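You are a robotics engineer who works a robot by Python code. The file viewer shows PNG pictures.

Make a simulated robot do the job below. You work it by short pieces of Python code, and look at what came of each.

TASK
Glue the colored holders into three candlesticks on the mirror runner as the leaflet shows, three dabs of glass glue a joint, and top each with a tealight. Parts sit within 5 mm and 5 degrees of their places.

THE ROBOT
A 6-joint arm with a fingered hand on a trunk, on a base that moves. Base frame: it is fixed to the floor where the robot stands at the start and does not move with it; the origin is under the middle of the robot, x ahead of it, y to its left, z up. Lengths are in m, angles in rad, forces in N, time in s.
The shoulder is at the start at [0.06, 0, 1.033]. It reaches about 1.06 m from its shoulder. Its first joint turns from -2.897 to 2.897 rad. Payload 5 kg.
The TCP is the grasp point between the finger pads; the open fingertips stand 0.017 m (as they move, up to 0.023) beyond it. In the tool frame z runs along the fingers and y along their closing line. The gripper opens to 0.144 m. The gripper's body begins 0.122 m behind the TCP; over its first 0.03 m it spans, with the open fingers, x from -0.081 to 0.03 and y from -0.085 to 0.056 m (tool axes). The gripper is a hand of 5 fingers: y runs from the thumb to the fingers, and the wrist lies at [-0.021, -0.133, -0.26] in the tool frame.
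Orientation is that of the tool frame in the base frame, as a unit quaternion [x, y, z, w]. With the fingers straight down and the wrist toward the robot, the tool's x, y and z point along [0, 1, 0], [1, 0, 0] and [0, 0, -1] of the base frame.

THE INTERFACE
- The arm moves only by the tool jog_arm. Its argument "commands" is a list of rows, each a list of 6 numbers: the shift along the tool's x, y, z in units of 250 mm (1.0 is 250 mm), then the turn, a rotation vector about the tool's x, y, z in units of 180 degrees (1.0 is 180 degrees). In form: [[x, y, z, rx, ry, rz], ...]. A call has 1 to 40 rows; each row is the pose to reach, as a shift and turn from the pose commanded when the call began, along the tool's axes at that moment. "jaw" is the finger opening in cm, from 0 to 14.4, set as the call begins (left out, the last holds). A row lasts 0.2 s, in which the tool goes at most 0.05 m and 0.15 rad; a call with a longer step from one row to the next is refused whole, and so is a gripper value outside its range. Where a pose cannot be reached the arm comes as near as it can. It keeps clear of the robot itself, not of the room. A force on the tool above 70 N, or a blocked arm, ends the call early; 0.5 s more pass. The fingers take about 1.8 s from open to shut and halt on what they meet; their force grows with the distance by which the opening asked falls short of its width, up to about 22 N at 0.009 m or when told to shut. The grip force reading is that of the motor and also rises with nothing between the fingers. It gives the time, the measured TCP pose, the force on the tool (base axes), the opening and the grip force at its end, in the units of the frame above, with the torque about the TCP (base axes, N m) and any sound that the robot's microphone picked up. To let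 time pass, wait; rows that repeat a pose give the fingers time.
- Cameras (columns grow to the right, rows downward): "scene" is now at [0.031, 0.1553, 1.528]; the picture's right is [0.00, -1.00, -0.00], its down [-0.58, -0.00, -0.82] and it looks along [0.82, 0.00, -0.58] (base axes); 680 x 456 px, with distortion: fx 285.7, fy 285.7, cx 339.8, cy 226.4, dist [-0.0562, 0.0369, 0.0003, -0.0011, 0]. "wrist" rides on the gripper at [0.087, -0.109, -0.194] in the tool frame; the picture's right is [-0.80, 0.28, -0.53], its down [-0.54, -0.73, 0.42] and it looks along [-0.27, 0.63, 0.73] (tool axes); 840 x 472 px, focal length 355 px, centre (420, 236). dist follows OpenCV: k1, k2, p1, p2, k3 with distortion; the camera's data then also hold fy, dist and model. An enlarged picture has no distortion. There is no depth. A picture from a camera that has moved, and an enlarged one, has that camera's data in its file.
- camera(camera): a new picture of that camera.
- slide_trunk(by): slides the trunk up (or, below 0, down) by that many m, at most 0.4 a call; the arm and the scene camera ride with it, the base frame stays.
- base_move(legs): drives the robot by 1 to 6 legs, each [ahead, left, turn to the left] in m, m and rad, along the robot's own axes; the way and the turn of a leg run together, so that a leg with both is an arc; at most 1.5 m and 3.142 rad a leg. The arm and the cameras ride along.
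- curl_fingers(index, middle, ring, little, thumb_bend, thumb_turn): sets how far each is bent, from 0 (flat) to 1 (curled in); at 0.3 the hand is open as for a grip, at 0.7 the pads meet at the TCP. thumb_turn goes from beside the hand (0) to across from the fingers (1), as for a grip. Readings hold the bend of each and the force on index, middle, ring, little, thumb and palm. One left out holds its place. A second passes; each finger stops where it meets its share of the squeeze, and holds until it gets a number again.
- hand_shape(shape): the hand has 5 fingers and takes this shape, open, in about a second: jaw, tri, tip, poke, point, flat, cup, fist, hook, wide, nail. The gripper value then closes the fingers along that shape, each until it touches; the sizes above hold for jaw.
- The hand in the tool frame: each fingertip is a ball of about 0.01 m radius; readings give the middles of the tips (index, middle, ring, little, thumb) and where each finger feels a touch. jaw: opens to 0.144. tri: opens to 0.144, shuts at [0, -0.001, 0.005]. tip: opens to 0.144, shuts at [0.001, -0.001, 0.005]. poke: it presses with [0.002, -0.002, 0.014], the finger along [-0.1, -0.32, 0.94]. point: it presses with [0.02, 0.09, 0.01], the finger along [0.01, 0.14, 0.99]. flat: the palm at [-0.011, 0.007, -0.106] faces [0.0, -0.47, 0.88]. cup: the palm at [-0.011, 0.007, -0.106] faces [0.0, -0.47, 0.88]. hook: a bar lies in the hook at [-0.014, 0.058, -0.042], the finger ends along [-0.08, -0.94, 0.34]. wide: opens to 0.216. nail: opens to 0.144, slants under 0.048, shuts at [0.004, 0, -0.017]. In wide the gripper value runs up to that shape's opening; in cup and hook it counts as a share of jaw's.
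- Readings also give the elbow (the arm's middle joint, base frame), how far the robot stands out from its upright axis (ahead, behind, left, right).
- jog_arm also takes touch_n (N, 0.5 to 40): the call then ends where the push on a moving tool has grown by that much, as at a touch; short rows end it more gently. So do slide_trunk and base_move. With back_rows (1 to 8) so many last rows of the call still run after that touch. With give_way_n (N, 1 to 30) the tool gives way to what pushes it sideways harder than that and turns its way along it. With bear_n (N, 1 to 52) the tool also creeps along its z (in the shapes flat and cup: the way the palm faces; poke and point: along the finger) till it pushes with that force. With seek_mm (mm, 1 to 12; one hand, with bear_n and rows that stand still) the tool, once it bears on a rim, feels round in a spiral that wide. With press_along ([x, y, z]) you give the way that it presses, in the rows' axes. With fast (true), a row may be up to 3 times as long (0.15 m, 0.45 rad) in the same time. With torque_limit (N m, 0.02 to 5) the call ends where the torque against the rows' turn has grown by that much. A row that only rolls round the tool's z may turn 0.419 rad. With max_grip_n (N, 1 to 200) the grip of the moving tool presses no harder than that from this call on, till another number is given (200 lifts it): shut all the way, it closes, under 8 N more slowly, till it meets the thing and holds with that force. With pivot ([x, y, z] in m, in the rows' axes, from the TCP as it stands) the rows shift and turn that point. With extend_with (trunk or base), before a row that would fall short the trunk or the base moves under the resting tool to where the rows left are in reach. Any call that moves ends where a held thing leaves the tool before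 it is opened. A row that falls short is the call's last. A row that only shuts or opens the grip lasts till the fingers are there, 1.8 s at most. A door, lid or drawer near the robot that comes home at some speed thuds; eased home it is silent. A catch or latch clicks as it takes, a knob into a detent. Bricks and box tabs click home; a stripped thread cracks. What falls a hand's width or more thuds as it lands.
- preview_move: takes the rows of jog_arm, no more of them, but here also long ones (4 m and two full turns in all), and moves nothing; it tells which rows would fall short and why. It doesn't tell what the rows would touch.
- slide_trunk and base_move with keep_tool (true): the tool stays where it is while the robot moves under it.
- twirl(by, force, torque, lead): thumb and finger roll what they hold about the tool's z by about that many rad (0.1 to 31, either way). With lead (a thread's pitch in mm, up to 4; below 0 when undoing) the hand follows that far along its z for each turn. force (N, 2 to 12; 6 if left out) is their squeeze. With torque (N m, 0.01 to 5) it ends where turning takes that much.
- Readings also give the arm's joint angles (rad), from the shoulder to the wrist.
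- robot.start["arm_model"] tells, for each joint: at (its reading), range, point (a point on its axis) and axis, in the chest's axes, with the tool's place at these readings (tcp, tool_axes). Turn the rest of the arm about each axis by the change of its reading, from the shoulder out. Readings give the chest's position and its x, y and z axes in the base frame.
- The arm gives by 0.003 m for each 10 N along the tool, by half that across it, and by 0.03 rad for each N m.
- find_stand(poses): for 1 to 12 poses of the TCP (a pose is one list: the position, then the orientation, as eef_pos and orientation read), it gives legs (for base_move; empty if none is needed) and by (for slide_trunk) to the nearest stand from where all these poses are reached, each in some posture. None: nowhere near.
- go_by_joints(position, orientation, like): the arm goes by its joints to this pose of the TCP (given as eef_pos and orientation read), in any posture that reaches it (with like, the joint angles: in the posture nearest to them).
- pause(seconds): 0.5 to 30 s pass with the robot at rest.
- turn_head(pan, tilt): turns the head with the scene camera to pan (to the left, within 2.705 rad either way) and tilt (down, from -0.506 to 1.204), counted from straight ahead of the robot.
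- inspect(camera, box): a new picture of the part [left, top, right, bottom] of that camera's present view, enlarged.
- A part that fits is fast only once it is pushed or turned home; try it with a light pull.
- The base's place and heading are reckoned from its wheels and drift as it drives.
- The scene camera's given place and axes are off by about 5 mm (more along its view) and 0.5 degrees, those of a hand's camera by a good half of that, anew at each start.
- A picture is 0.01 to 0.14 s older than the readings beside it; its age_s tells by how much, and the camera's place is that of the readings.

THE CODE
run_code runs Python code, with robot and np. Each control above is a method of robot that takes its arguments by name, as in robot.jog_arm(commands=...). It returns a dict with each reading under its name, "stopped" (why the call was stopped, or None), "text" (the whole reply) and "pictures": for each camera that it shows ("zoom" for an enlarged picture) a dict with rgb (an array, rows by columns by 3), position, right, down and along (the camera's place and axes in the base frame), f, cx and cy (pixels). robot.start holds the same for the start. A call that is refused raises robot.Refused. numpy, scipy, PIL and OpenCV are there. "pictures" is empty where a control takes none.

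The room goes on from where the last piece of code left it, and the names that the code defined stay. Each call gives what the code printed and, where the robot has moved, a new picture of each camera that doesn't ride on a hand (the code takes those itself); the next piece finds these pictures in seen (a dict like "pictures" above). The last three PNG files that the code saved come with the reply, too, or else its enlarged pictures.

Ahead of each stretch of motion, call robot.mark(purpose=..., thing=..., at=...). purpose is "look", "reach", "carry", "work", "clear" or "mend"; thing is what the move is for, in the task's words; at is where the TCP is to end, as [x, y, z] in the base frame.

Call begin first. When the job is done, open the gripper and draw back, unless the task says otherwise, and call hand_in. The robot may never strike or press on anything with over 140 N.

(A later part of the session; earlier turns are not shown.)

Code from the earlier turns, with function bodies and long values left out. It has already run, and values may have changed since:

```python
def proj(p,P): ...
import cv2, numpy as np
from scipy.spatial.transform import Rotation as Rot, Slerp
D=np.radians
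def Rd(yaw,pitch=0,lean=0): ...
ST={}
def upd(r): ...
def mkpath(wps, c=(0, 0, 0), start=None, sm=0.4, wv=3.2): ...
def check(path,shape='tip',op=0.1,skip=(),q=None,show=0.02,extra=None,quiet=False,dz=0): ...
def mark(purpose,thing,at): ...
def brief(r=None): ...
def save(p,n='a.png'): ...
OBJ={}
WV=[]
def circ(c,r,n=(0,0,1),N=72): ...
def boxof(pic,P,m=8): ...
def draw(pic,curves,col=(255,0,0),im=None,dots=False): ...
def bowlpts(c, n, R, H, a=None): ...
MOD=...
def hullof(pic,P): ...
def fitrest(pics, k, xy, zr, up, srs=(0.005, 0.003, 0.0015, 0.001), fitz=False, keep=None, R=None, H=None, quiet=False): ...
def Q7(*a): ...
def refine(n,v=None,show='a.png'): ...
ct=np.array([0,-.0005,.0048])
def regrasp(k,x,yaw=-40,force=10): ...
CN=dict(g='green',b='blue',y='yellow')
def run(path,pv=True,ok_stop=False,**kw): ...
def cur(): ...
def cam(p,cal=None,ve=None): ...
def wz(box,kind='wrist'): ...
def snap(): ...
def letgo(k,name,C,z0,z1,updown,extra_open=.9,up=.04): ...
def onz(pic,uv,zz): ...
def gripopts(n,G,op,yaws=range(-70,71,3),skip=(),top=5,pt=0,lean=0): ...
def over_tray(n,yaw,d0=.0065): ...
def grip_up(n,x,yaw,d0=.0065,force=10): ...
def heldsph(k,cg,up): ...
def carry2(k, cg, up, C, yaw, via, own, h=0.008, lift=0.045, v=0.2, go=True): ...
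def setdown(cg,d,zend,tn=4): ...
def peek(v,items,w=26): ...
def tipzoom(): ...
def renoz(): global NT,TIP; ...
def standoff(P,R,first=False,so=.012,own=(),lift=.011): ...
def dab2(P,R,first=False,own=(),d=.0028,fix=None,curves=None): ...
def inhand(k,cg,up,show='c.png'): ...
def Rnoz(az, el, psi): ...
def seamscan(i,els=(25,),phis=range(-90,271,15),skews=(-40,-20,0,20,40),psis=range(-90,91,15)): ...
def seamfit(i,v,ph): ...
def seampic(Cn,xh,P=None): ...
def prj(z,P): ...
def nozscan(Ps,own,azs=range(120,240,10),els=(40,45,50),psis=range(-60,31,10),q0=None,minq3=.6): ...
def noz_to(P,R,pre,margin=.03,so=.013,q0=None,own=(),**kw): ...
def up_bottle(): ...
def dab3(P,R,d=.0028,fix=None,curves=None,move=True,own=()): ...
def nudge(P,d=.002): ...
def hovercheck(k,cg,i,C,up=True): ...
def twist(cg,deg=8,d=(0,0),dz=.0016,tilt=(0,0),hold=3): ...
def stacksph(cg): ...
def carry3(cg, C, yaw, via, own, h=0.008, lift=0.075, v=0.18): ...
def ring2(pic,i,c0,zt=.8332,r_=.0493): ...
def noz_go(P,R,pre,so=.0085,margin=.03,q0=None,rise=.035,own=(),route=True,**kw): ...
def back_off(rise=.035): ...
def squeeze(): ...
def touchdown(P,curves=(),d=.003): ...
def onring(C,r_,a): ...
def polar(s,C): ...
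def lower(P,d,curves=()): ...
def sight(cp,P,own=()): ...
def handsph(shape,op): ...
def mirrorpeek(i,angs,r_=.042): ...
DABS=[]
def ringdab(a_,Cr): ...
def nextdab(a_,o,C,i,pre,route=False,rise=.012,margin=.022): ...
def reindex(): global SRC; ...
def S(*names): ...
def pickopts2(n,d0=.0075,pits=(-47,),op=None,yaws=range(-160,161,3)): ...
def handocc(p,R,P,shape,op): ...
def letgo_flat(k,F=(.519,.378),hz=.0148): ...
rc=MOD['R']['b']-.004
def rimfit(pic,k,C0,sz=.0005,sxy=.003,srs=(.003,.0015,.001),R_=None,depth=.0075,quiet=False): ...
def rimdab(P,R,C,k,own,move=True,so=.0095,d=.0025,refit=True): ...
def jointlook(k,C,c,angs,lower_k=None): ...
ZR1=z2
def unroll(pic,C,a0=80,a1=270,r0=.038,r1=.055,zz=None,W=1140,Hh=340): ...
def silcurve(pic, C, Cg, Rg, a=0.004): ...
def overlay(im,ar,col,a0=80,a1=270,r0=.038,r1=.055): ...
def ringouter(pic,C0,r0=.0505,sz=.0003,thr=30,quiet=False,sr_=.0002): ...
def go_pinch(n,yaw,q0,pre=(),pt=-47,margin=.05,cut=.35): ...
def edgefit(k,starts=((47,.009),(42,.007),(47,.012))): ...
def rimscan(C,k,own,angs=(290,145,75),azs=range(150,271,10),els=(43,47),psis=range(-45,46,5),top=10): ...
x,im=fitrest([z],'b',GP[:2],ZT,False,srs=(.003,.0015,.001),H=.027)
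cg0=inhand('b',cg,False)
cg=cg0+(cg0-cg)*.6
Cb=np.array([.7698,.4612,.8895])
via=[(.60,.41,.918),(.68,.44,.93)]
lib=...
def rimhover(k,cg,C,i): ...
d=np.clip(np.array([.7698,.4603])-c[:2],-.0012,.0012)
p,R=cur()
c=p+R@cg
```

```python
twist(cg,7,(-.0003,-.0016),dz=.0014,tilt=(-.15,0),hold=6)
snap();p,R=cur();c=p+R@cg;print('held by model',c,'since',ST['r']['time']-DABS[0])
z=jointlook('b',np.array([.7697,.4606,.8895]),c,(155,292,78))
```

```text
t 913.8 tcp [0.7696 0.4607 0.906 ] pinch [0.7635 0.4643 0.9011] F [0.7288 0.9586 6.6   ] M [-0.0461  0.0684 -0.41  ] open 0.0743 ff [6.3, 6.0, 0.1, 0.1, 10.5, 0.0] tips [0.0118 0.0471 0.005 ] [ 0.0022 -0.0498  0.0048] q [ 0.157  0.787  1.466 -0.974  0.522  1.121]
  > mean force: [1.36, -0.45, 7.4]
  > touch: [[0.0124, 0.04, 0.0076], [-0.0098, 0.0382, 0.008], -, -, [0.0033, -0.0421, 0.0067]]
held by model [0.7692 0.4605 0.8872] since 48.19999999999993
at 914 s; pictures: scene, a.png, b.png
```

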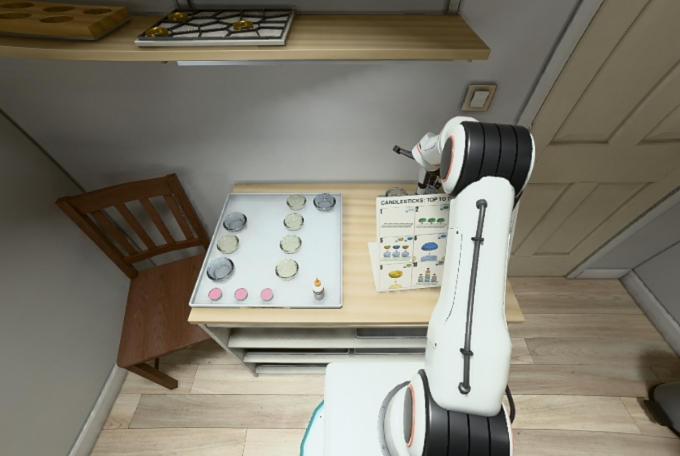

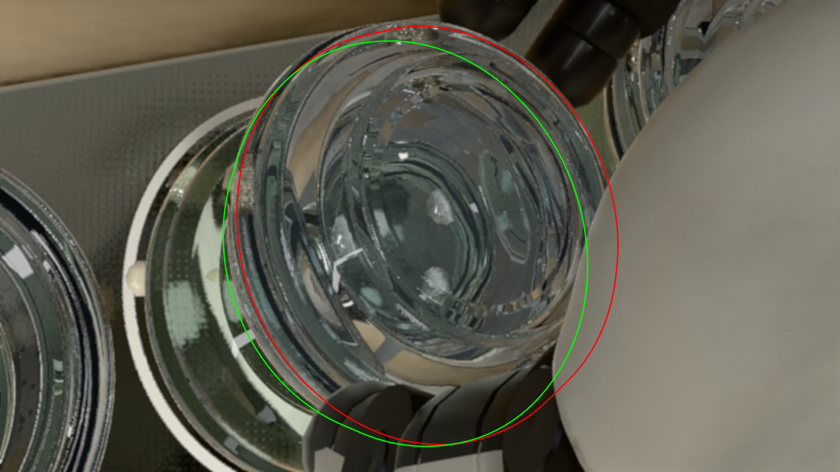

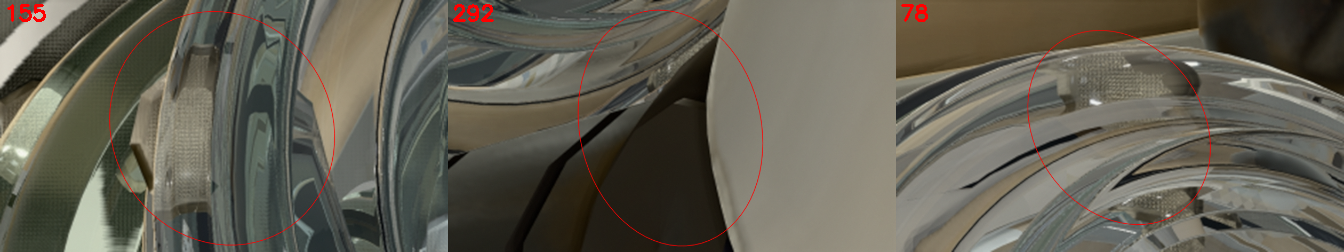

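```python
pre=letgo('b','s1c',[.769,.461],.889,.917,-1,extra_open=1.0,up=.055)
run(mkpath(pre),pv=False);brief()
v=snap();z2=wz(boxof(v,np.r_[circ(np.array([.7712,.46,.833]),.056),circ(np.array([.77,.461,.917]),.03),circ(np.array([.77,.461,.89]),.046)],6))
xr,E=ringouter(v,np.array([.7712,.460,.833]))
xh,im=fitrest([z2],'b',(.769,.461),.8892,False,srs=(.002,.001),H=.027);print((xh-xr[:3])*1000)
save(draw(z2,[circ(xr[:3],.0505)],col=(255,255,0),im=im[0]),'a.png')
save(peek(v,[('%d'%a_,onring(xh,rc,a_)) for a_ in (155,292,78)],w=18),'b.png')
o=[x for x in pickopts2('b3',yaws=range(35,65,2)) if x[3][4]>.25];print(sorted(o,reverse=True)[:4])
```

```text
open 0.0967 [0.0, 0.0, 0.1, 0.0, 0.0, 0.1]
t 917.8 tcp [0.7701 0.4618 0.9571] pinch [0.7647 0.4653 0.9524] F [ 0.5354  0.5944 -0.3   ] M [-0.0201 -0.0223 -0.01  ] open 0.0967 ff [0.1, 0.1, 0.0, 0.0, 0.0, 0.0] tips [0.0123 0.0588 0.0053] [ 0.0004 -0.0606  0.004 ] q [ 0.161  0.707  1.459 -0.859  0.581  0.944]
ring outer [0.7704 0.4606 0.833  0.0506] n 57 rms 0.08
rest [0.7679 0.4597 0.8892] n [90] rms 0.71
[-2.5041 -0.8951 56.1543]
[(0.0067, 49, -47, [-0.93, 1.22, 1.0, -1.62, 0.81, 0.65], 2.15), (0.0064, 47, -47, [-0.94, 1.24, 0.95, -1.59, 0.85, 0.61], 2.19), (0.0054, 51, -47, [-0.92, 1.2, 1.04, -1.65, 0.76, 0.69], 2.11), (0.0048, 45, -47, [-0.94, 1.27, 0.9, -1.56, 0.89, 0.57], 2.23)]
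at 918 s; pictures: scene, a.png, b.png
```

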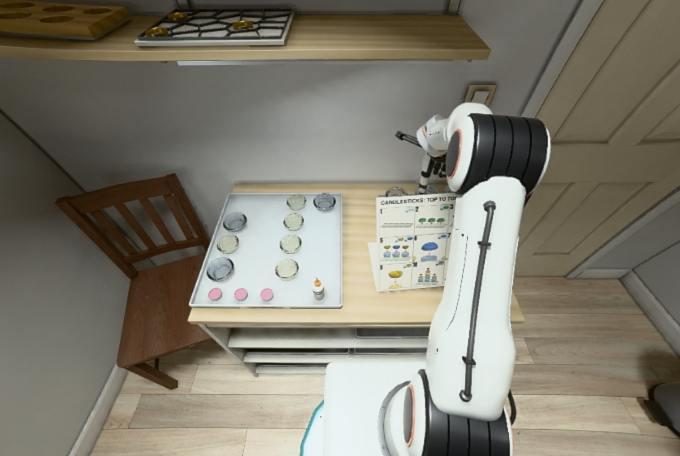

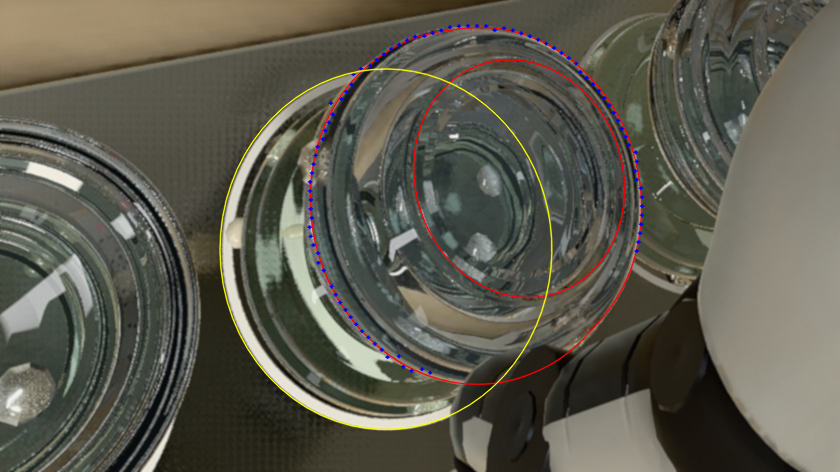

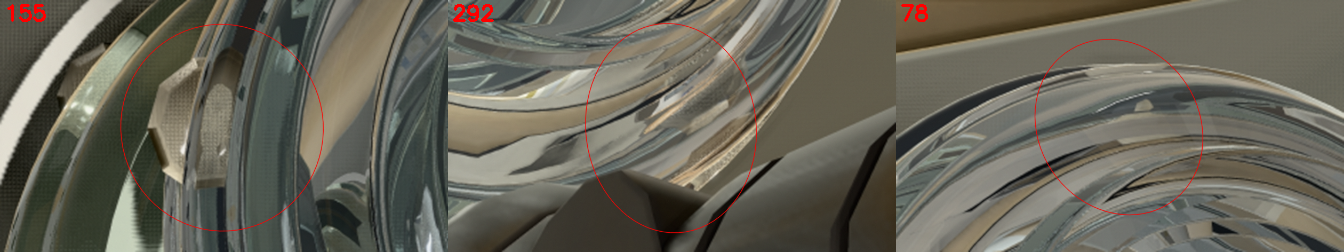

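```python
v=WV[-1];P=onring(xh,rc-.004,78);uv=proj(cam(v),P)[0];z=wz([uv[0]-32,uv[1]-14,uv[0]+32,uv[1]+22]);save(z['rgb'],'a.png')
z=wz(boxof(v,circ(xh,.046),3));save(z['rgb'],'b.png')
```

```text
at 918 s; pictures: a.png, b.png
```

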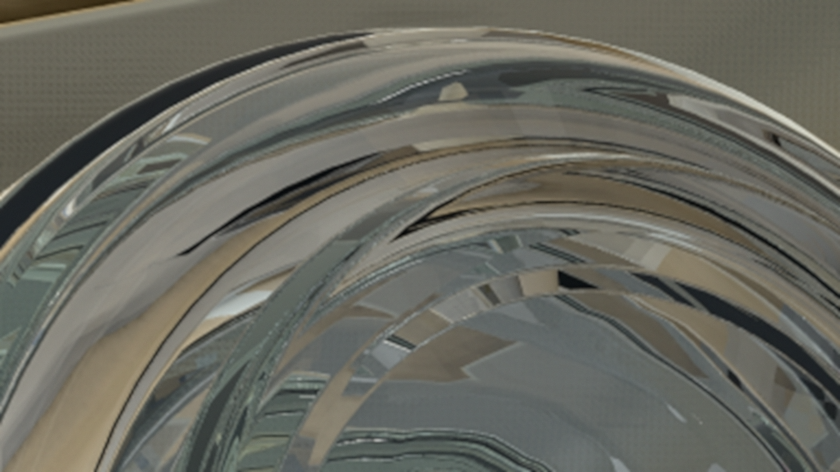

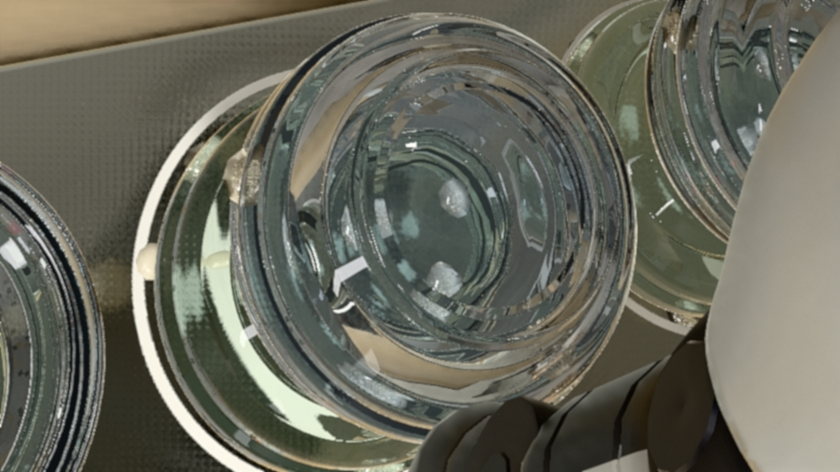

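```python
P=onring(np.array([.8794,.4673,.890]),rc-.004,75);uv=proj(cam(ZR1),P)[0];u0,v0=int(uv[0]),int(uv[1])
a=cv2.resize(ZR1['rgb'][max(0,v0-60):v0+60,u0-110:u0+110],None,fx=4,fy=4,interpolation=cv2.INTER_CUBIC);save(a,'a.png')
# right stack in the present view
P=onring(np.array([.8794,.4673,.890]),rc,145);uv=proj(cam(v),P)[0];save(wz([uv[0]-32,uv[1]-14,uv[0]+32,uv[1]+22])['rgb'],'b.png')
P=onring(xh,rc,292);uv=proj(cam(v),P)[0];save(wz([uv[0]-32,uv[1]-18,uv[0]+32,uv[1]+18])['rgb'],'c.png')
```

```text
at 918 s; pictures: a.png, b.png, c.png
```

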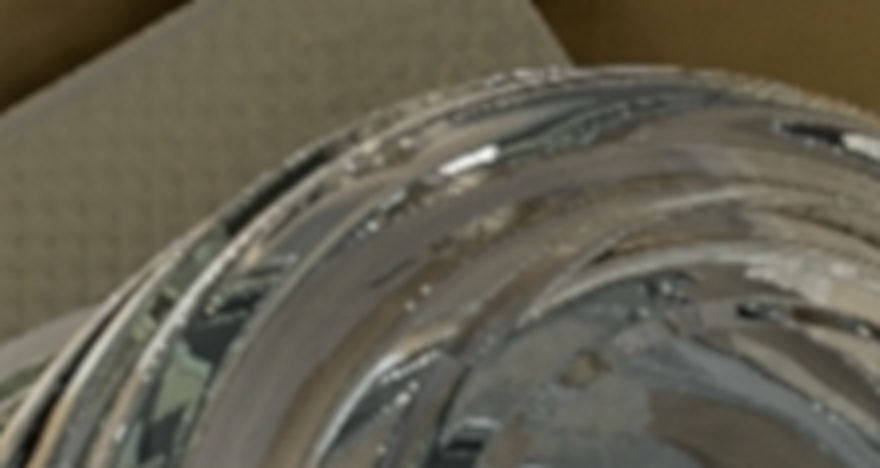

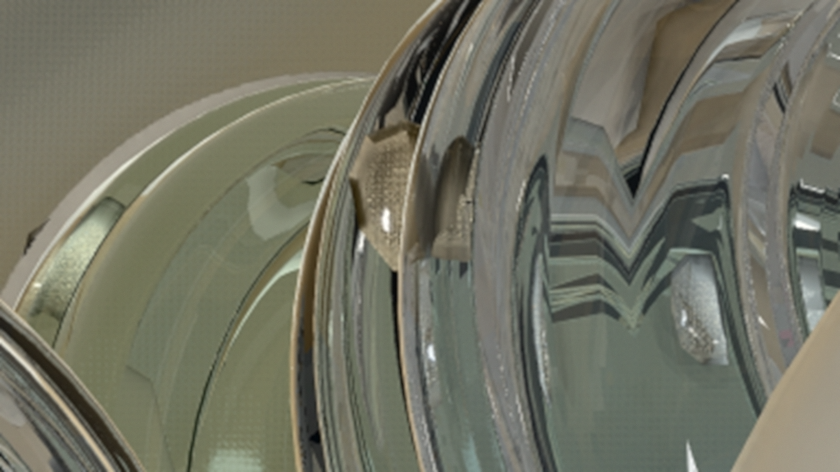

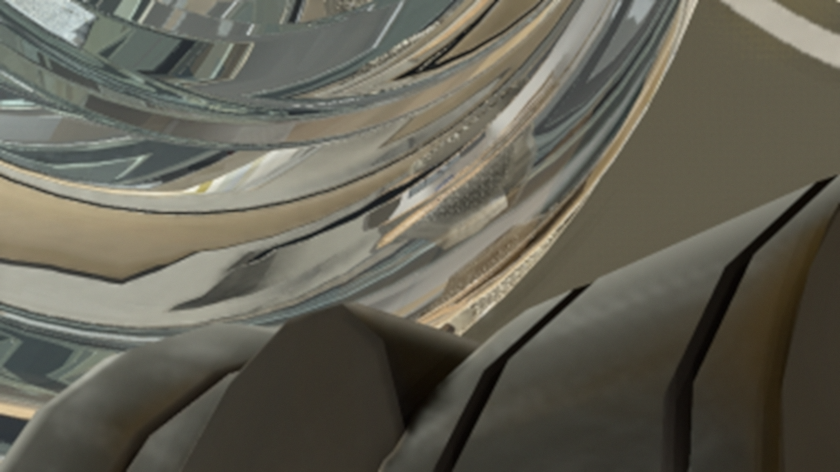

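```python
p,R=cur();Rp=Rd(-40,0,-.5);Gp=np.r_[xh[:2]+[.0003,0],.8892+.0137];mark('mend','blue holder',Gp-Rp@ct)
pa=mkpath([(Gp+[0,0,.008],Rp,.13),(Gp,Rp,.05)],ct,sm=.1);check(pa,'tri',.088,skip=('s1b','s1c'));print(len(pa))
run(pa,pv=False,jaw=8.9);p,R=cur();print('at',p+R@ct-Gp,'t',ST['r']['time']-DABS[0])
upd(robot.jog_arm(commands=[[0]*6],jaw=0,max_grip_n=10));brief();p,R=cur();cg=np.array([-.0004,-.0015,(R.T@(np.r_[xh[:2],.8892]-p))[2]]);c=p+R@cg;print(c,ST['r']['time']-DABS[0])
d=np.clip(np.array([.7692,.4620])-c[:2],-.003,.003);print('d',d)
twist(cg,-8,d,dz=.0018,tilt=(-.1,0),hold=5)
snap();p,R=cur();c=p+R@cg;print('held by model',c,'since',ST['r']['time']-DABS[0])
z=jointlook('b',np.array([.7697,.4606,.8895]),c,(155,292,78))
```

```text
rows 3 ikerr 0.0000 maxdq 0.07 q_end [ 0.16  0.79  1.47 -0.96  0.51  1.1 ] |q6|min 0.51 {'s2c': (0.0197, 'mtip', 2)}
3
at [ 0.0007 -0.0009 -0.0009] t 53.19999999999993
t 919.9 tcp [0.7689 0.4589 0.9064] pinch [0.7639 0.4624 0.9011] F [-1.8212 -0.3784  0.1   ] M [-0.0141 -0.0007  0.01  ] open 0.0758 ff [2.6, 2.6, 0.0, 0.0, 6.2, 0.0] tips [0.0119 0.0478 0.0065] [ 0.0005 -0.049   0.004 ] q [ 0.157  0.775  1.487 -0.991  0.496  1.129]
  > mean force: [0.12, 0.04, 0.37]
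  > touch: [[0.0129, 0.0399, 0.0095], [-0.0097, 0.0397, 0.0082], -, -, [0.0011, -0.0404, 0.0078]]
[0.7686 0.4577 0.8892] 54.299999999999955
d [0.0006 0.003 ]
t 921.8 tcp [0.769  0.4624 0.9071] pinch [0.763  0.4669 0.9021] F [-0.8995 -0.4011  2.2   ] M [ 0.0074 -0.0067  0.05  ] open 0.0736 ff [4.2, 4.6, 0.0, 0.0, 8.7, 0.1] tips [0.0142 0.0468 0.0057] [ 0.0006 -0.0499  0.0043] q [ 0.131  0.803  1.435 -1.044  0.628  1.232]
  > mean force: [-0.56, 0.24, 2.69]
  > touch: [[0.0115, 0.0396, 0.0083], [-0.0101, 0.0384, 0.0077], -, -, [0.0021, -0.0418, 0.0072]]
held by model [0.7679 0.4612 0.8903] since 56.19999999999993
at 922 s; pictures: scene, a.png, b.png
```

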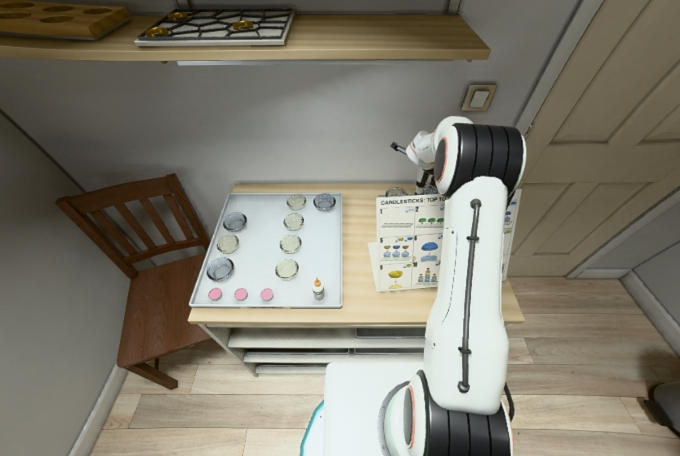

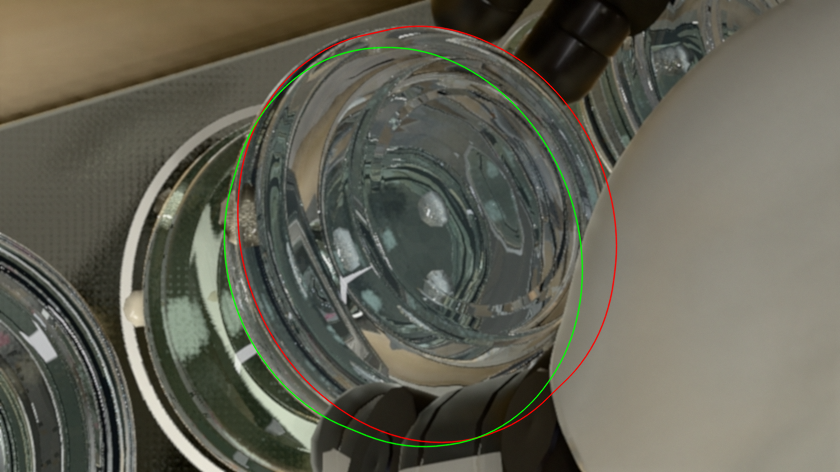

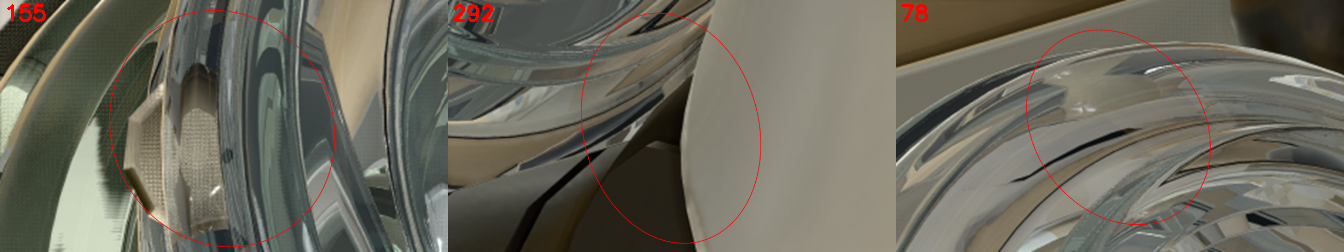

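```python
twist(cg,8,(.001,-.0008),dz=.0032,tilt=(-.1,.1),hold=5)
snap();p,R=cur();c=p+R@cg;print('held by model',c,'since',ST['r']['time']-DABS[0])
z=jointlook('b',np.array([.7697,.4606,.8895]),c,(155,292,78))
```

```text
t 923.7 tcp [0.7707 0.4625 0.9063] pinch [0.7649 0.4658 0.9012] F [-0.1338 -0.1486  6.8   ] M [ 0.1033 -0.0796 -0.15  ] open 0.0738 ff [4.8, 6.4, 0.0, 0.1, 9.5, 0.1] tips [0.012  0.047  0.0061] [ 0.0013 -0.0497  0.0041] q [ 0.157  0.787  1.468 -0.99   0.513  1.127]
  > mean force: [0.25, -0.16, 7.7]
  > touch: [[0.0108, 0.0405, 0.0075], [-0.0101, 0.0396, 0.0078], -, -, [0.0027, -0.0416, 0.0079]]
held by model [0.7701 0.4614 0.8897] since 58.10000000000002
at 924 s; pictures: scene, a.png, b.png
```

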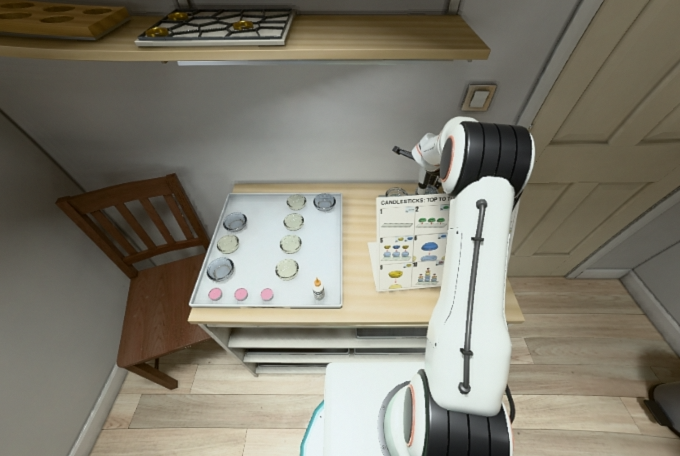

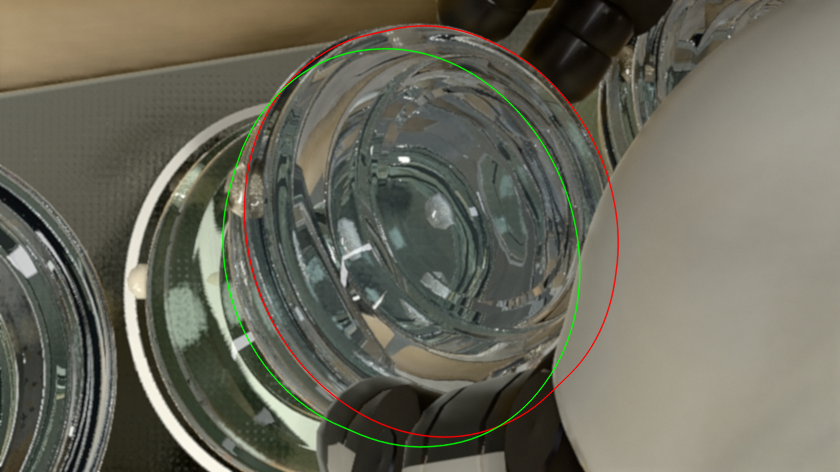

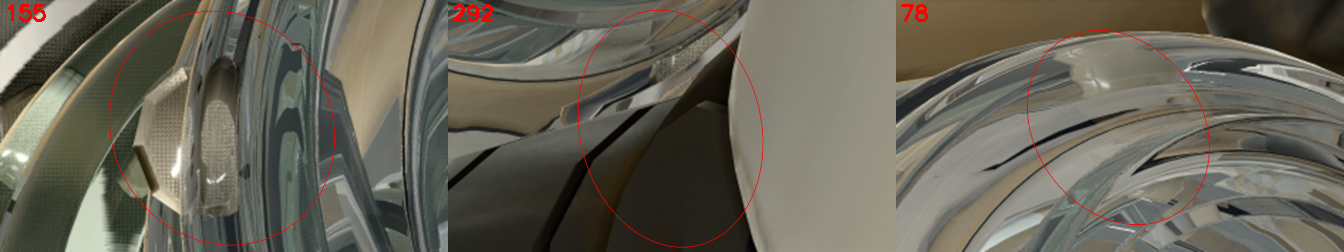

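```python
p,R=cur();c0=p+R@cg;rows=[]
for f in (.6,1,1,1,1,1):
    R2=Rot.from_euler('z',D(-8*f)).as_matrix()@R;rows.append((c0+np.array([-.0016*f,-.0016*f,-.0022])-R2@cg,R2))
run(rows,pv=False);brief()
snap();p,R=cur();c=p+R@cg;print('held by model',c,'since',ST['r']['time']-DABS[0])
z=jointlook('b',np.array([.7697,.4606,.8895]),c,(155,292,78))
```

```text
t 925.0 tcp [0.7681 0.4606 0.9069] pinch [0.7637 0.4632 0.9017] F [0.2751 0.156  9.6   ] M [ 0.0698 -0.1167  0.18  ] open 0.0738 ff [5.8, 5.6, 0.1, 0.1, 10.2, 0.0] tips [0.0123 0.0466 0.0061] [-0.0025 -0.0496  0.0043] q [ 0.133  0.805  1.436 -1.044  0.623  1.234]
  > mean force: [0.86, 0.79, 9.18]
  > touch: [[0.0117, 0.0397, 0.0084], [-0.0105, 0.0395, 0.0075], -, -, [-0.0006, -0.041, 0.0067]]
held by model [0.7675 0.4602 0.8896] since 59.39999999999998
at 925 s; pictures: scene, a.png, b.png
```

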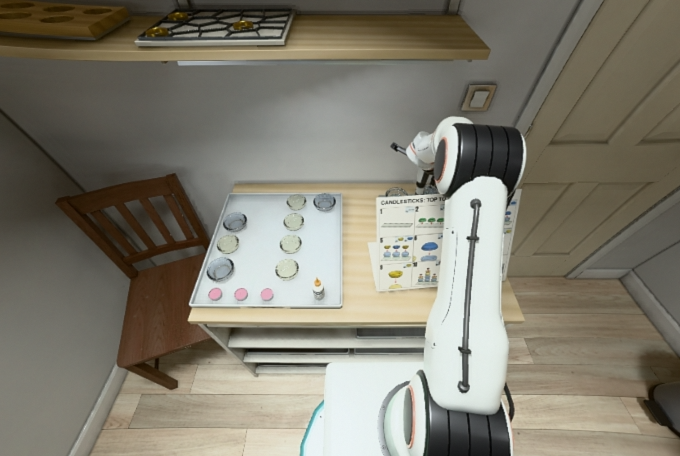

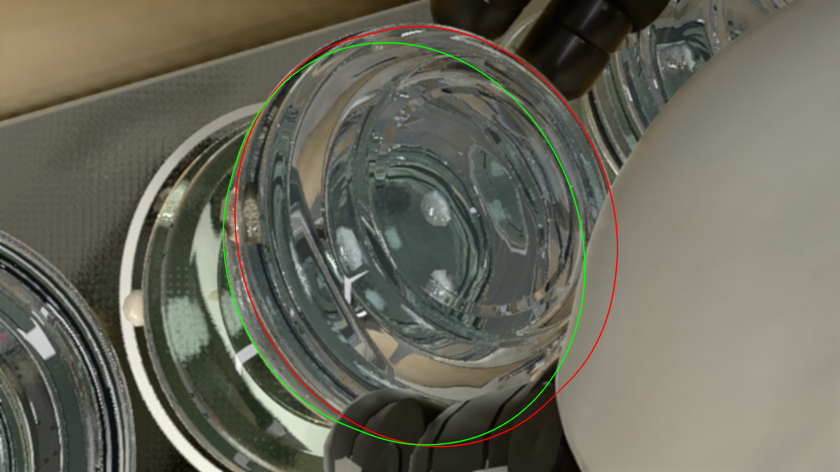

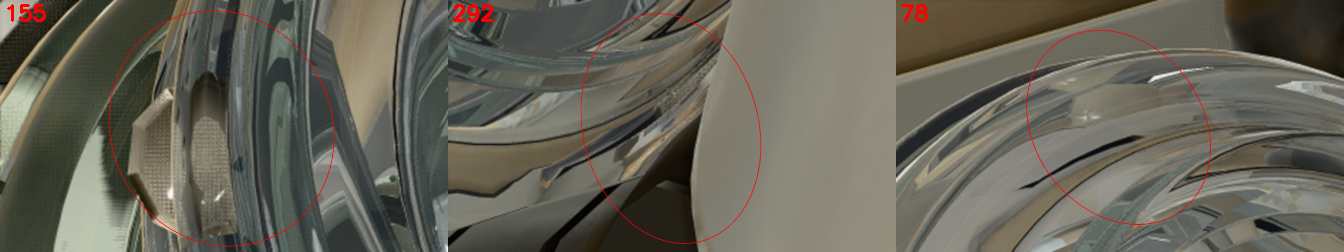

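```python
last=None
for i in range(-16,0):
    v_=WV[i];cp=cam(v_)['position']
    if last is not None and np.linalg.norm(cp-last)<2e-4 or cp[0]<.6 or cp[2]<1.05: continue
    last=cp;xr,E=ringouter(v_,np.array([.7706,.460,.833]),quiet=True)
    big=dict(v_);cm=cam(v_)
    xs=[]
    for x0 in ((.769,.4612),(.7698,.4605),(.7685,.462)):
        xh_,im=fitrest([v_],'b',np.array(x0)+xr[:2]-[.7706,.46],.8892,False,srs=(.0018,.0015),H=.027,quiet=True,keep=lambda P:(P[:,1]>.475));xs.append((xh_-xr[:3])[:2]*1000)
    p_,R_=v_['pose'];print(i,cp,'yaw %.1f'%np.degrees(np.arctan2(-R_[0,1],R_[1,1])),'ring',xr[:2],'upper-ring',np.round(xs,1).tolist())
```

```text
-13 [0.6328 0.4322 1.1099] yaw -40.3 ring [0.7698 0.4588] upper-ring [[-1.1, 1.3], [-1.4, 1.2], [0.3, 4.0]]
-12 [0.6334 0.434  1.0996] yaw -40.3 ring [0.7714 0.4597] upper-ring [[-0.1, 1.8], [0.0, 1.9], [-3.7, 1.5]]
-11 [0.6301 0.4487 1.1004] yaw -46.7 ring [0.7713 0.4596] upper-ring [[-2.1, 1.3], [-2.1, 1.2], [-4.5, 0.9]]
-9 [0.6318 0.4346 1.0997] yaw -41.1 ring [0.7714 0.4604] upper-ring [[-3.0, 1.6], [-1.7, 1.8], [-4.3, 1.5]]
-7 [0.6319 0.4328 1.1505] yaw -40.0 ring [0.7704 0.4606] upper-ring [[-2.1, -0.5], [-1.8, -0.5], [-3.6, 0.3]]
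-6 [0.627  0.4503 1.0997] yaw -47.5 ring [0.7703 0.4597] upper-ring [[-1.5, 2.8], [-1.2, 2.7], [-3.1, 2.8]]
-4 [0.6312 0.4335 1.0989] yaw -40.4 ring [0.7715 0.46  ] upper-ring [[-0.9, 2.7], [-0.8, 2.6], [-0.9, 2.7]]
-2 [0.6268 0.4486 1.0991] yaw -47.3 ring [0.7705 0.4592] upper-ring [[-1.2, 2.3], [-1.1, 2.3], [-3.4, 2.3]]
at 925 s; pictures: none, as the robot has not moved
```

```python
p,R=cur();c0=p+R@cg;rows=[]
for f in (.3,.65,1,1,1,1,1,1):
    R2=Rot.from_euler('z',D(13*f)).as_matrix()@R;rows.append((c0+np.array([.0003*f,-.0026*f,-.0018])-R2@cg,R2))
run(rows,pv=False,ok_stop=True,jaw=0,max_grip_n=15,torque_limit=1.0);brief()
snap();p,R=cur();c=p+R@cg;print('held by model',c,'since',ST['r']['time']-DABS[0])
z=jointlook('b',np.array([.7697,.4606,.8895]),c,(155,292,78))
```

```text
t 926.7 tcp [0.7692 0.4601 0.9057] pinch [0.7631 0.4645 0.9015] F [ 0.8105  0.7504 11.3   ] M [ 0.023  -0.0342 -0.44  ] open 0.0732 ff [8.1, 10.0, 0.0, 0.0, 15.3, 0.1] tips [0.0119 0.0484 0.0051] [ 0.0033 -0.0485  0.0033] q [ 0.175  0.773  1.492 -0.93   0.436  1.031]
  > mean force: [1.6, -0.67, 12.03]
  > touch: [[0.0103, 0.0403, 0.0078], [-0.0099, 0.04, 0.0077], -, -, [0.0026, -0.0416, 0.0073]]
held by model [0.7687 0.4595 0.8891] since 61.10000000000002
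at 927 s; pictures: scene, a.png, b.png
```

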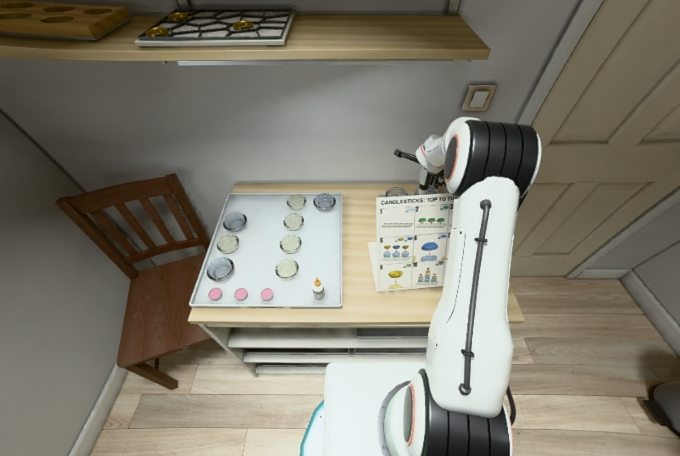

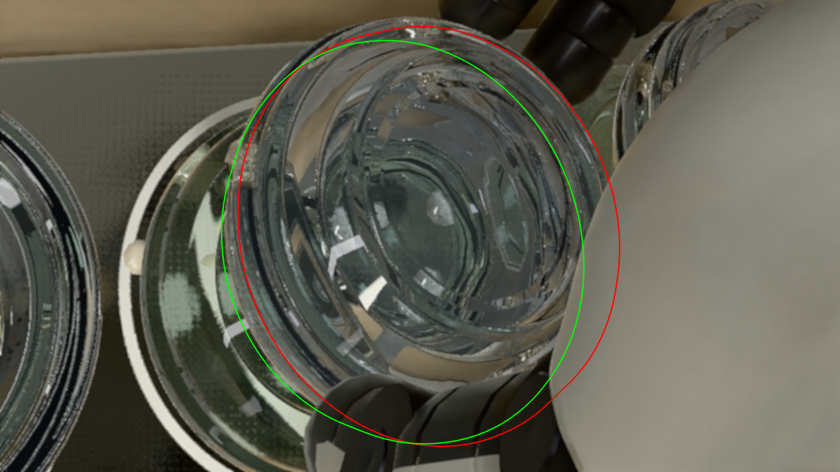

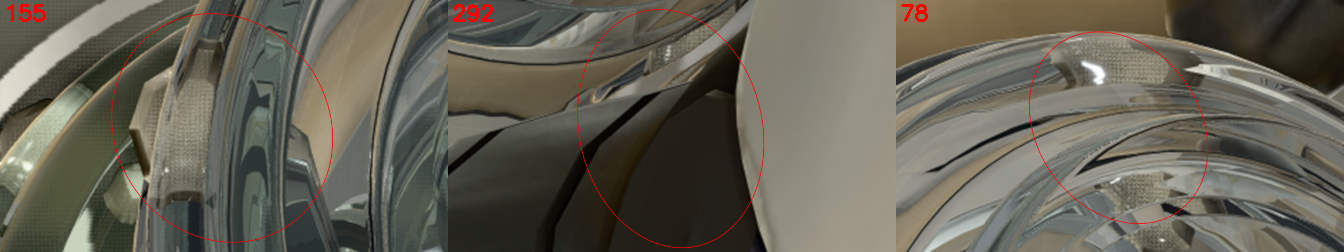

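```python
p,R=cur();c0=p+R@cg;rows=[]
for f in (.4,.8,1,1,1):
    R2=Rot.from_euler('z',D(-4*f)).as_matrix()@R;rows.append((c0+np.array([0,0,-.0012])-R2@cg,R2))
run(rows,pv=False,ok_stop=True);brief()
snap();p,R=cur();c=p+R@cg;print('held by model',c,'since',ST['r']['time']-DABS[0])
z=jointlook('b',np.array([.7697,.4606,.8895]),c,(155,292,78))
```

```text
t 928.0 tcp [0.7674 0.4605 0.9055] pinch [0.7626 0.4633 0.9012] F [-1.5457  1.1229 15.1   ] M [ 0.0015 -0.0282 -0.04  ] open 0.0732 ff [6.9, 9.9, 0.0, 0.0, 15.2, 0.1] tips [0.0127 0.0474 0.0048] [-0.0016 -0.0492  0.0038] q [ 0.159  0.782  1.48  -0.984  0.487  1.117]
  > mean force: [0.47, 2.54, 14.17]
  > touch: [[0.0115, 0.0403, 0.0082], [-0.0095, 0.04, 0.0076], -, -, [-0.0009, -0.0409, 0.0058]]
held by model [0.7672 0.4601 0.8888] since 62.39999999999998
at 928 s; pictures: scene, a.png, b.png
```

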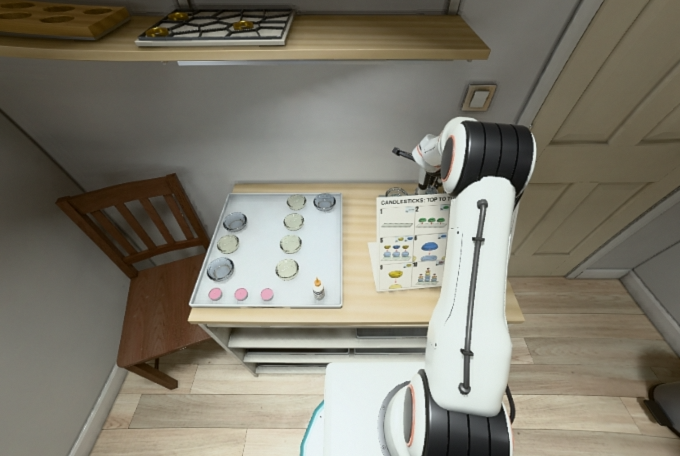

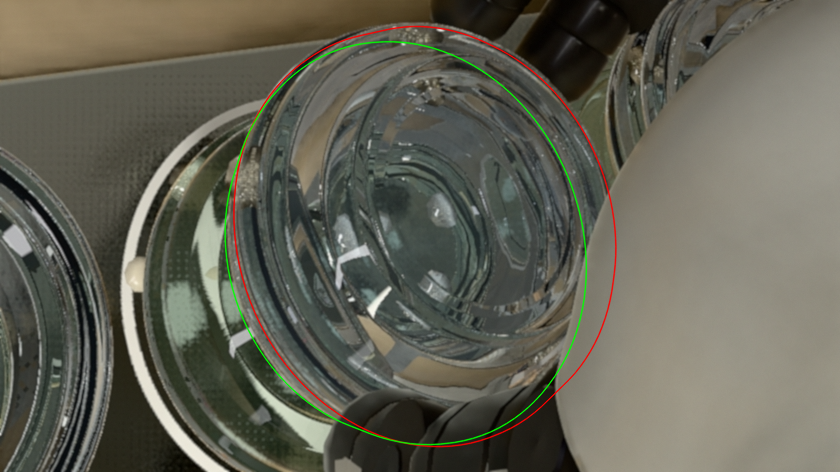

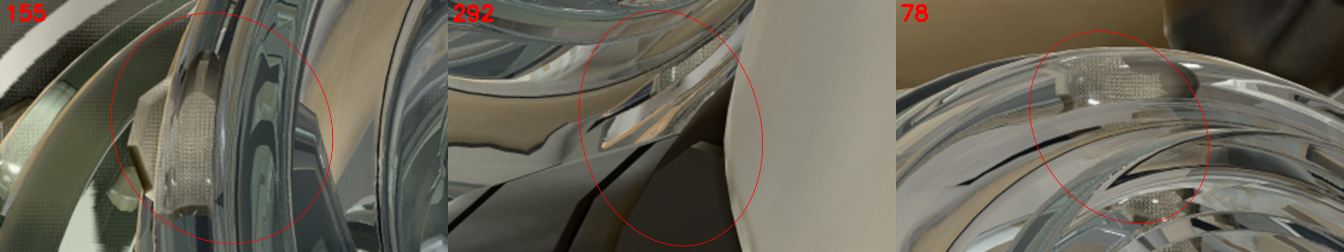

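```python
mark('work','blue holder',cur()[0])
upd(robot.pause(seconds=25));brief()
p,R=cur();run([(p+[0,.0002,.0005],R),(p+[0,.0003,.001],R),(p+[0,.0003,.001],R),(p+[0,.0003,.001],R)],pv=False);brief()
```

```text
t 953.0 tcp [0.7675 0.4604 0.9076] pinch [0.762  0.4639 0.902 ] F [-0.2451  0.6245 15.3   ] M [-0.0007  0.0141  0.27  ] open 0.0737 ff [8.8, 7.2, 0.0, 0.1, 16.3, 0.0] tips [0.0123 0.0477 0.0066] [ 0.0007 -0.0491  0.0045] q [ 0.162  0.78   1.484 -0.972  0.478  1.101]
  > mean force: [0.46, 0.39, 14.66]
  > touch: [[0.0115, 0.0413, 0.0078], [-0.0098, 0.0391, 0.0081], -, -, [0.0007, -0.0404, 0.0076]]
t 953.9 tcp [0.7675 0.4604 0.9076] pinch [0.762  0.4639 0.902 ] F [ 0.8995  0.4011 14.7   ] M [0.0491 0.0096 0.28  ] open 0.0737 ff [8.9, 7.2, 0.1, 0.0, 16.3, 0.0] tips [0.0123 0.0477 0.0066] [ 0.0007 -0.0491  0.0045] q [ 0.162  0.78   1.484 -0.972  0.478  1.101]
  > mean force: [0.21, 0.5, 15.09]
  > touch: [[0.0113, 0.0411, 0.0076], [-0.0107, 0.0395, 0.0081], -, -, [0.0013, -0.041, 0.0066]]
at 954 s; pictures: scene
```

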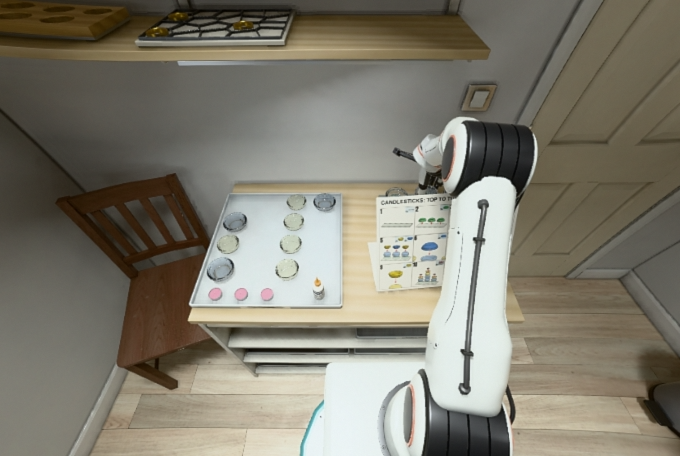

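```python
p,R=cur();c0=p+R@cg;rows=[]
for f in (.4,.8,1,1):
    R2=Rot.from_euler('z',D(1.5*f)).as_matrix()@R;rows.append((c0+np.array([0,0,.0036*f])-R2@cg,R2))
run(rows,pv=False);brief()
upd(robot.jog_arm(commands=[[0]*6]*4,jaw=0,max_grip_n=4));brief()
snap();p,R=cur();c=p+R@cg;z=jointlook('b',np.array([.7697,.4606,.8895]),c,(155,292,78))
```

```text
t 954.9 tcp [0.7693 0.46   0.9067] pinch [0.7643 0.4637 0.9012] F [-0.3041  1.7543  8.4   ] M [ 0.0661 -0.0461  0.11  ] open 0.0737 ff [8.7, 6.7, 0.1, 0.1, 14.0, 0.0] tips [0.0123 0.0477 0.0066] [ 0.0002 -0.048   0.0044] q [ 0.168  0.775  1.487 -0.948  0.464  1.061]
  > touch: [[0.0102, 0.042, 0.0081], [-0.0097, 0.0398, 0.0089], -, -, [0.0019, -0.041, 0.0077]]
t 956.1 tcp [0.7694 0.4602 0.9064] pinch [0.7638 0.4635 0.9009] F [0.1865 1.8507 8.4   ] M [ 0.0513 -0.0327 -0.03  ] open 0.0756 ff [3.6, 3.8, 0.0, 0.0, 5.3, 0.0] tips [0.0123 0.0477 0.0066] [ 0.0007 -0.0494  0.0042] q [ 0.168  0.777  1.487 -0.955  0.468  1.072]
  > mean force: [1.04, 0.43, 8.43]
  > touch: [[0.0127, 0.0413, 0.0073], [-0.01, 0.0394, 0.0076], -, -, [0.002, -0.0407, 0.0063]]
at 956 s; pictures: scene, a.png, b.png
```

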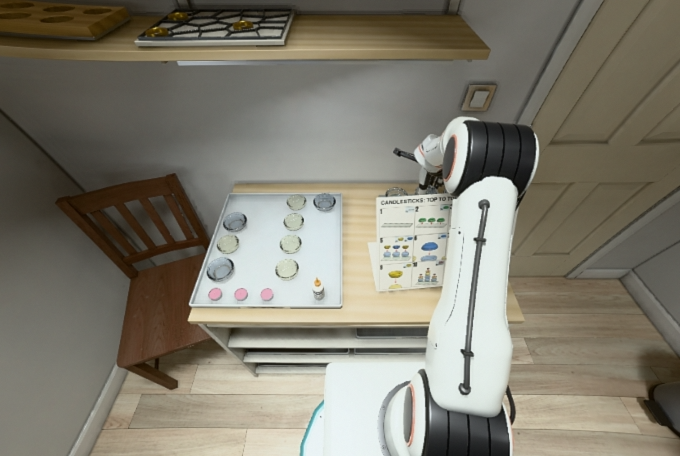

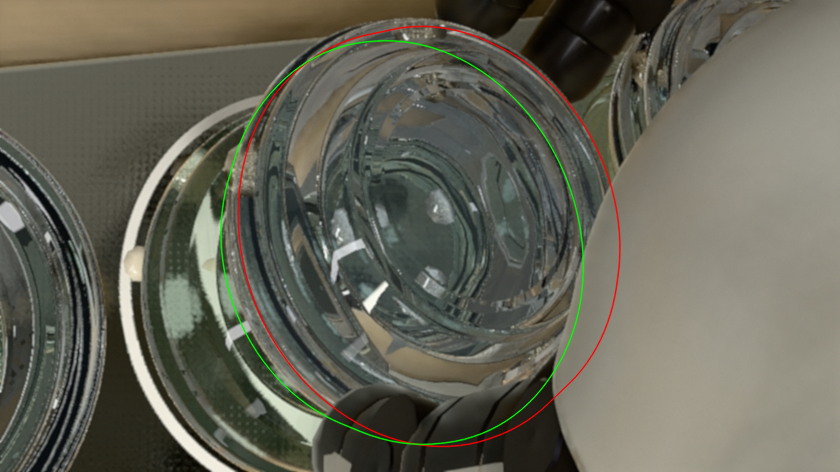

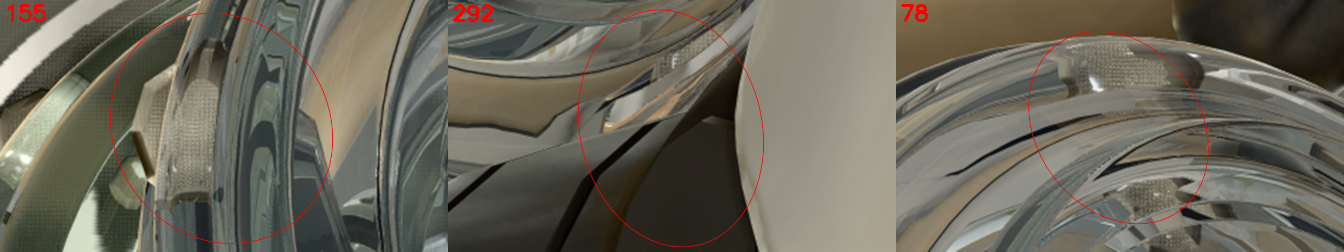

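```python
lib='''
def letgo2(k,name,C,z0,z1,updown,extra_open=1.0,up=.05,rise=.003):
    p0,R0=cur();mark('clear',CN[k]+' holder',p0+[0,0,up])
    run([(p0+[0,0,rise*.6],R0),(p0+[0,0,rise],R0),(p0+[0,0,rise],R0),(p0+[0,0,rise],R0)],pv=False,jaw=round(200*MOD['R'][k]+extra_open,2));print('open',ST['r']['opening'],ST['r']['finger forces'])
    OBJ[name]=[C[0],C[1],MOD['R'][k],z0,z1,updown]
    return [(p0+[0,0,up],R0,.09)]
def stacklook(k,C,ring,angs,up=False,r_=None):
    v=snap();C=np.array(C,float);z2=wz(boxof(v,np.r_[circ(np.r_[ring,.833],.056),circ(C+[0,0,.027],.03),circ(C,.046)],6))
    xr,E=ringouter(v,np.r_[ring,.833])
    xh,im=fitrest([z2],k,C[:2],C[2],up,srs=(.002,.001),H=.027);print('holder-ring mm',((xh-xr[:3])*1000).round(1))
    save(draw(z2,[circ(xr[:3],.0505)],col=(255,255,0),im=im[0]),'a.png')
    if angs: save(peek(v,[('%d'%a_,onring(xh,r_ or MOD['R'][k]-.004,a_)) for a_ in angs],w=18),'b.png')
    return xh,xr
RING=[np.array([.6595,.4557]),np.array([.771,.460]),np.array([.8828,.4643])]
'''
open('/workdir/lib67.py','w').write(lib);exec(lib)
pre=letgo2('b','s1c',[.768,.462],.889,.917,-1,up=.055)
run(mkpath(pre),pv=False);brief()
xh,xr=stacklook('b',[.768,.462,.8892],RING[1],(155,292,78))
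```

```text
after row 4 of 4 off mm [ 1.2 -3.5 -5.1] rad 0.007 t 957.4
open 0.0975 [0.0, 0.0, 0.1, 0.1, 0.0, 0.0]
t 958.9 tcp [0.7674 0.461  0.9626] pinch [0.7616 0.4646 0.9575] F [ 0.3568 -0.0522  0.1   ] M [0. 0. 0.] open 0.0976 ff [0.0, 0.0, 0.0, 0.0, 0.0, 0.0] tips [0.0132 0.0587 0.0061] [ 0.0003 -0.0603  0.0041] q [ 0.166  0.693  1.475 -0.831  0.548  0.895]
ring outer [0.7716 0.4591 0.8331 0.0507] n 56 rms 0.11
rest [0.7679 0.4603 0.8892] n [86] rms 0.65
holder-ring mm [-3.7  1.2 56.1]
at 959 s; pictures: scene, a.png, b.png
```

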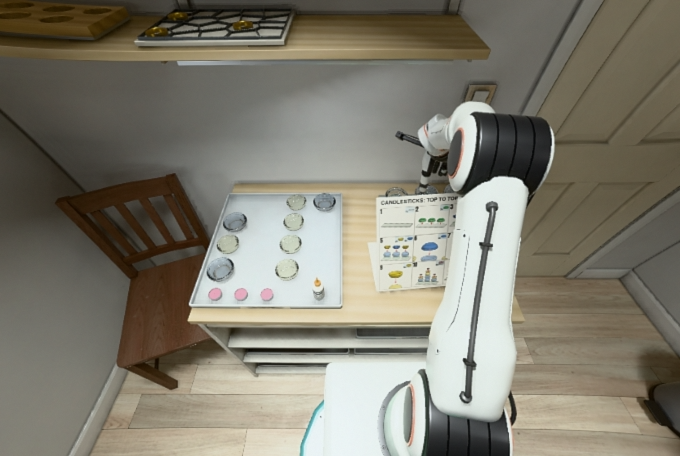

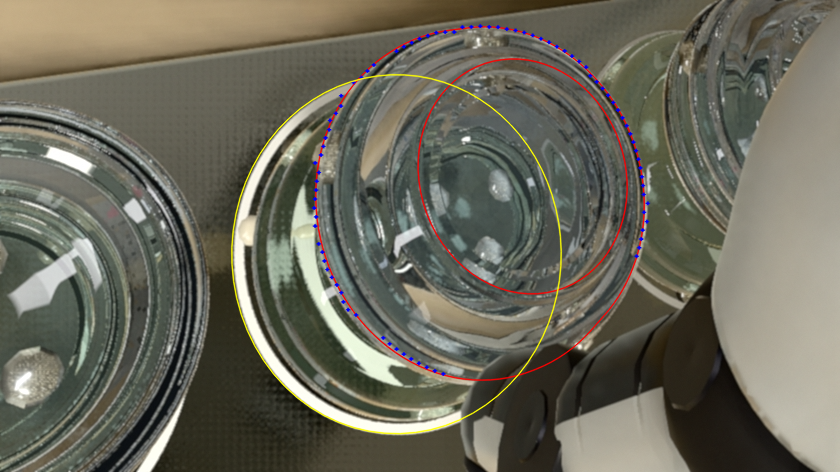

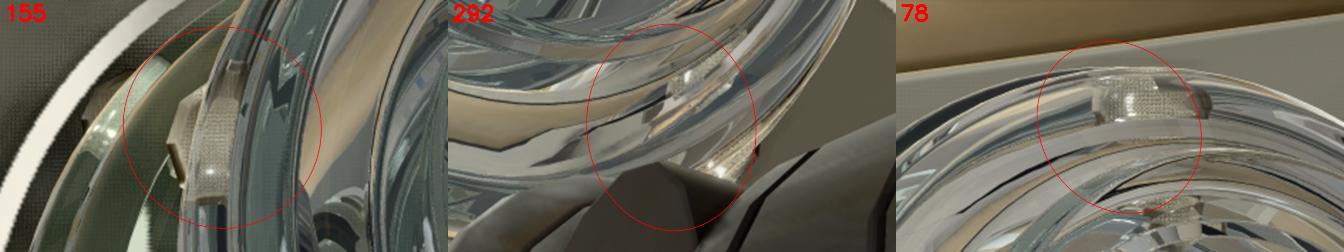

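```python
OBJ['s1c'][:2]=[.768,.461]
G,Rg=go_pinch('b3',48,Q7(-.93,1.22,1.0,-1.62,.81,.65),cut=.5)
x=refine('b3')
```

```text
rows 11 ikerr 0.0000 maxdq 0.12 q_end [-0.5   0.9   1.23 -1.21  0.83  0.8 ] |q6|min 0.38 {}
rows 12 ikerr 0.0000 maxdq 0.10 q_end [-0.94  1.16  1.01 -1.57  0.84  0.58] |q6|min 0.84 {'b3': (0.0194, 'ttip', 11)}
t 966.5 tcp [0.0559 0.3642 0.8819] pinch [0.0588 0.3663 0.878 ] F [-0.1412 -0.0074 -0.4   ] M [ 0.0022 -0.0424  0.03  ] open 0.0977 ff [0.0, 0.1, 0.1, 0.1, 0.0, 0.1] tips [0.0006 0.0585 0.0065] [ 0.0003 -0.06    0.0039] q [-0.932  1.155  1.018 -1.569  0.836  0.579]
rest [0.0611 0.3668 0.8538] n [118] rms 0.56
shift mm [2.6 1.2 0.2]
at 967 s; pictures: scene, a.png
```

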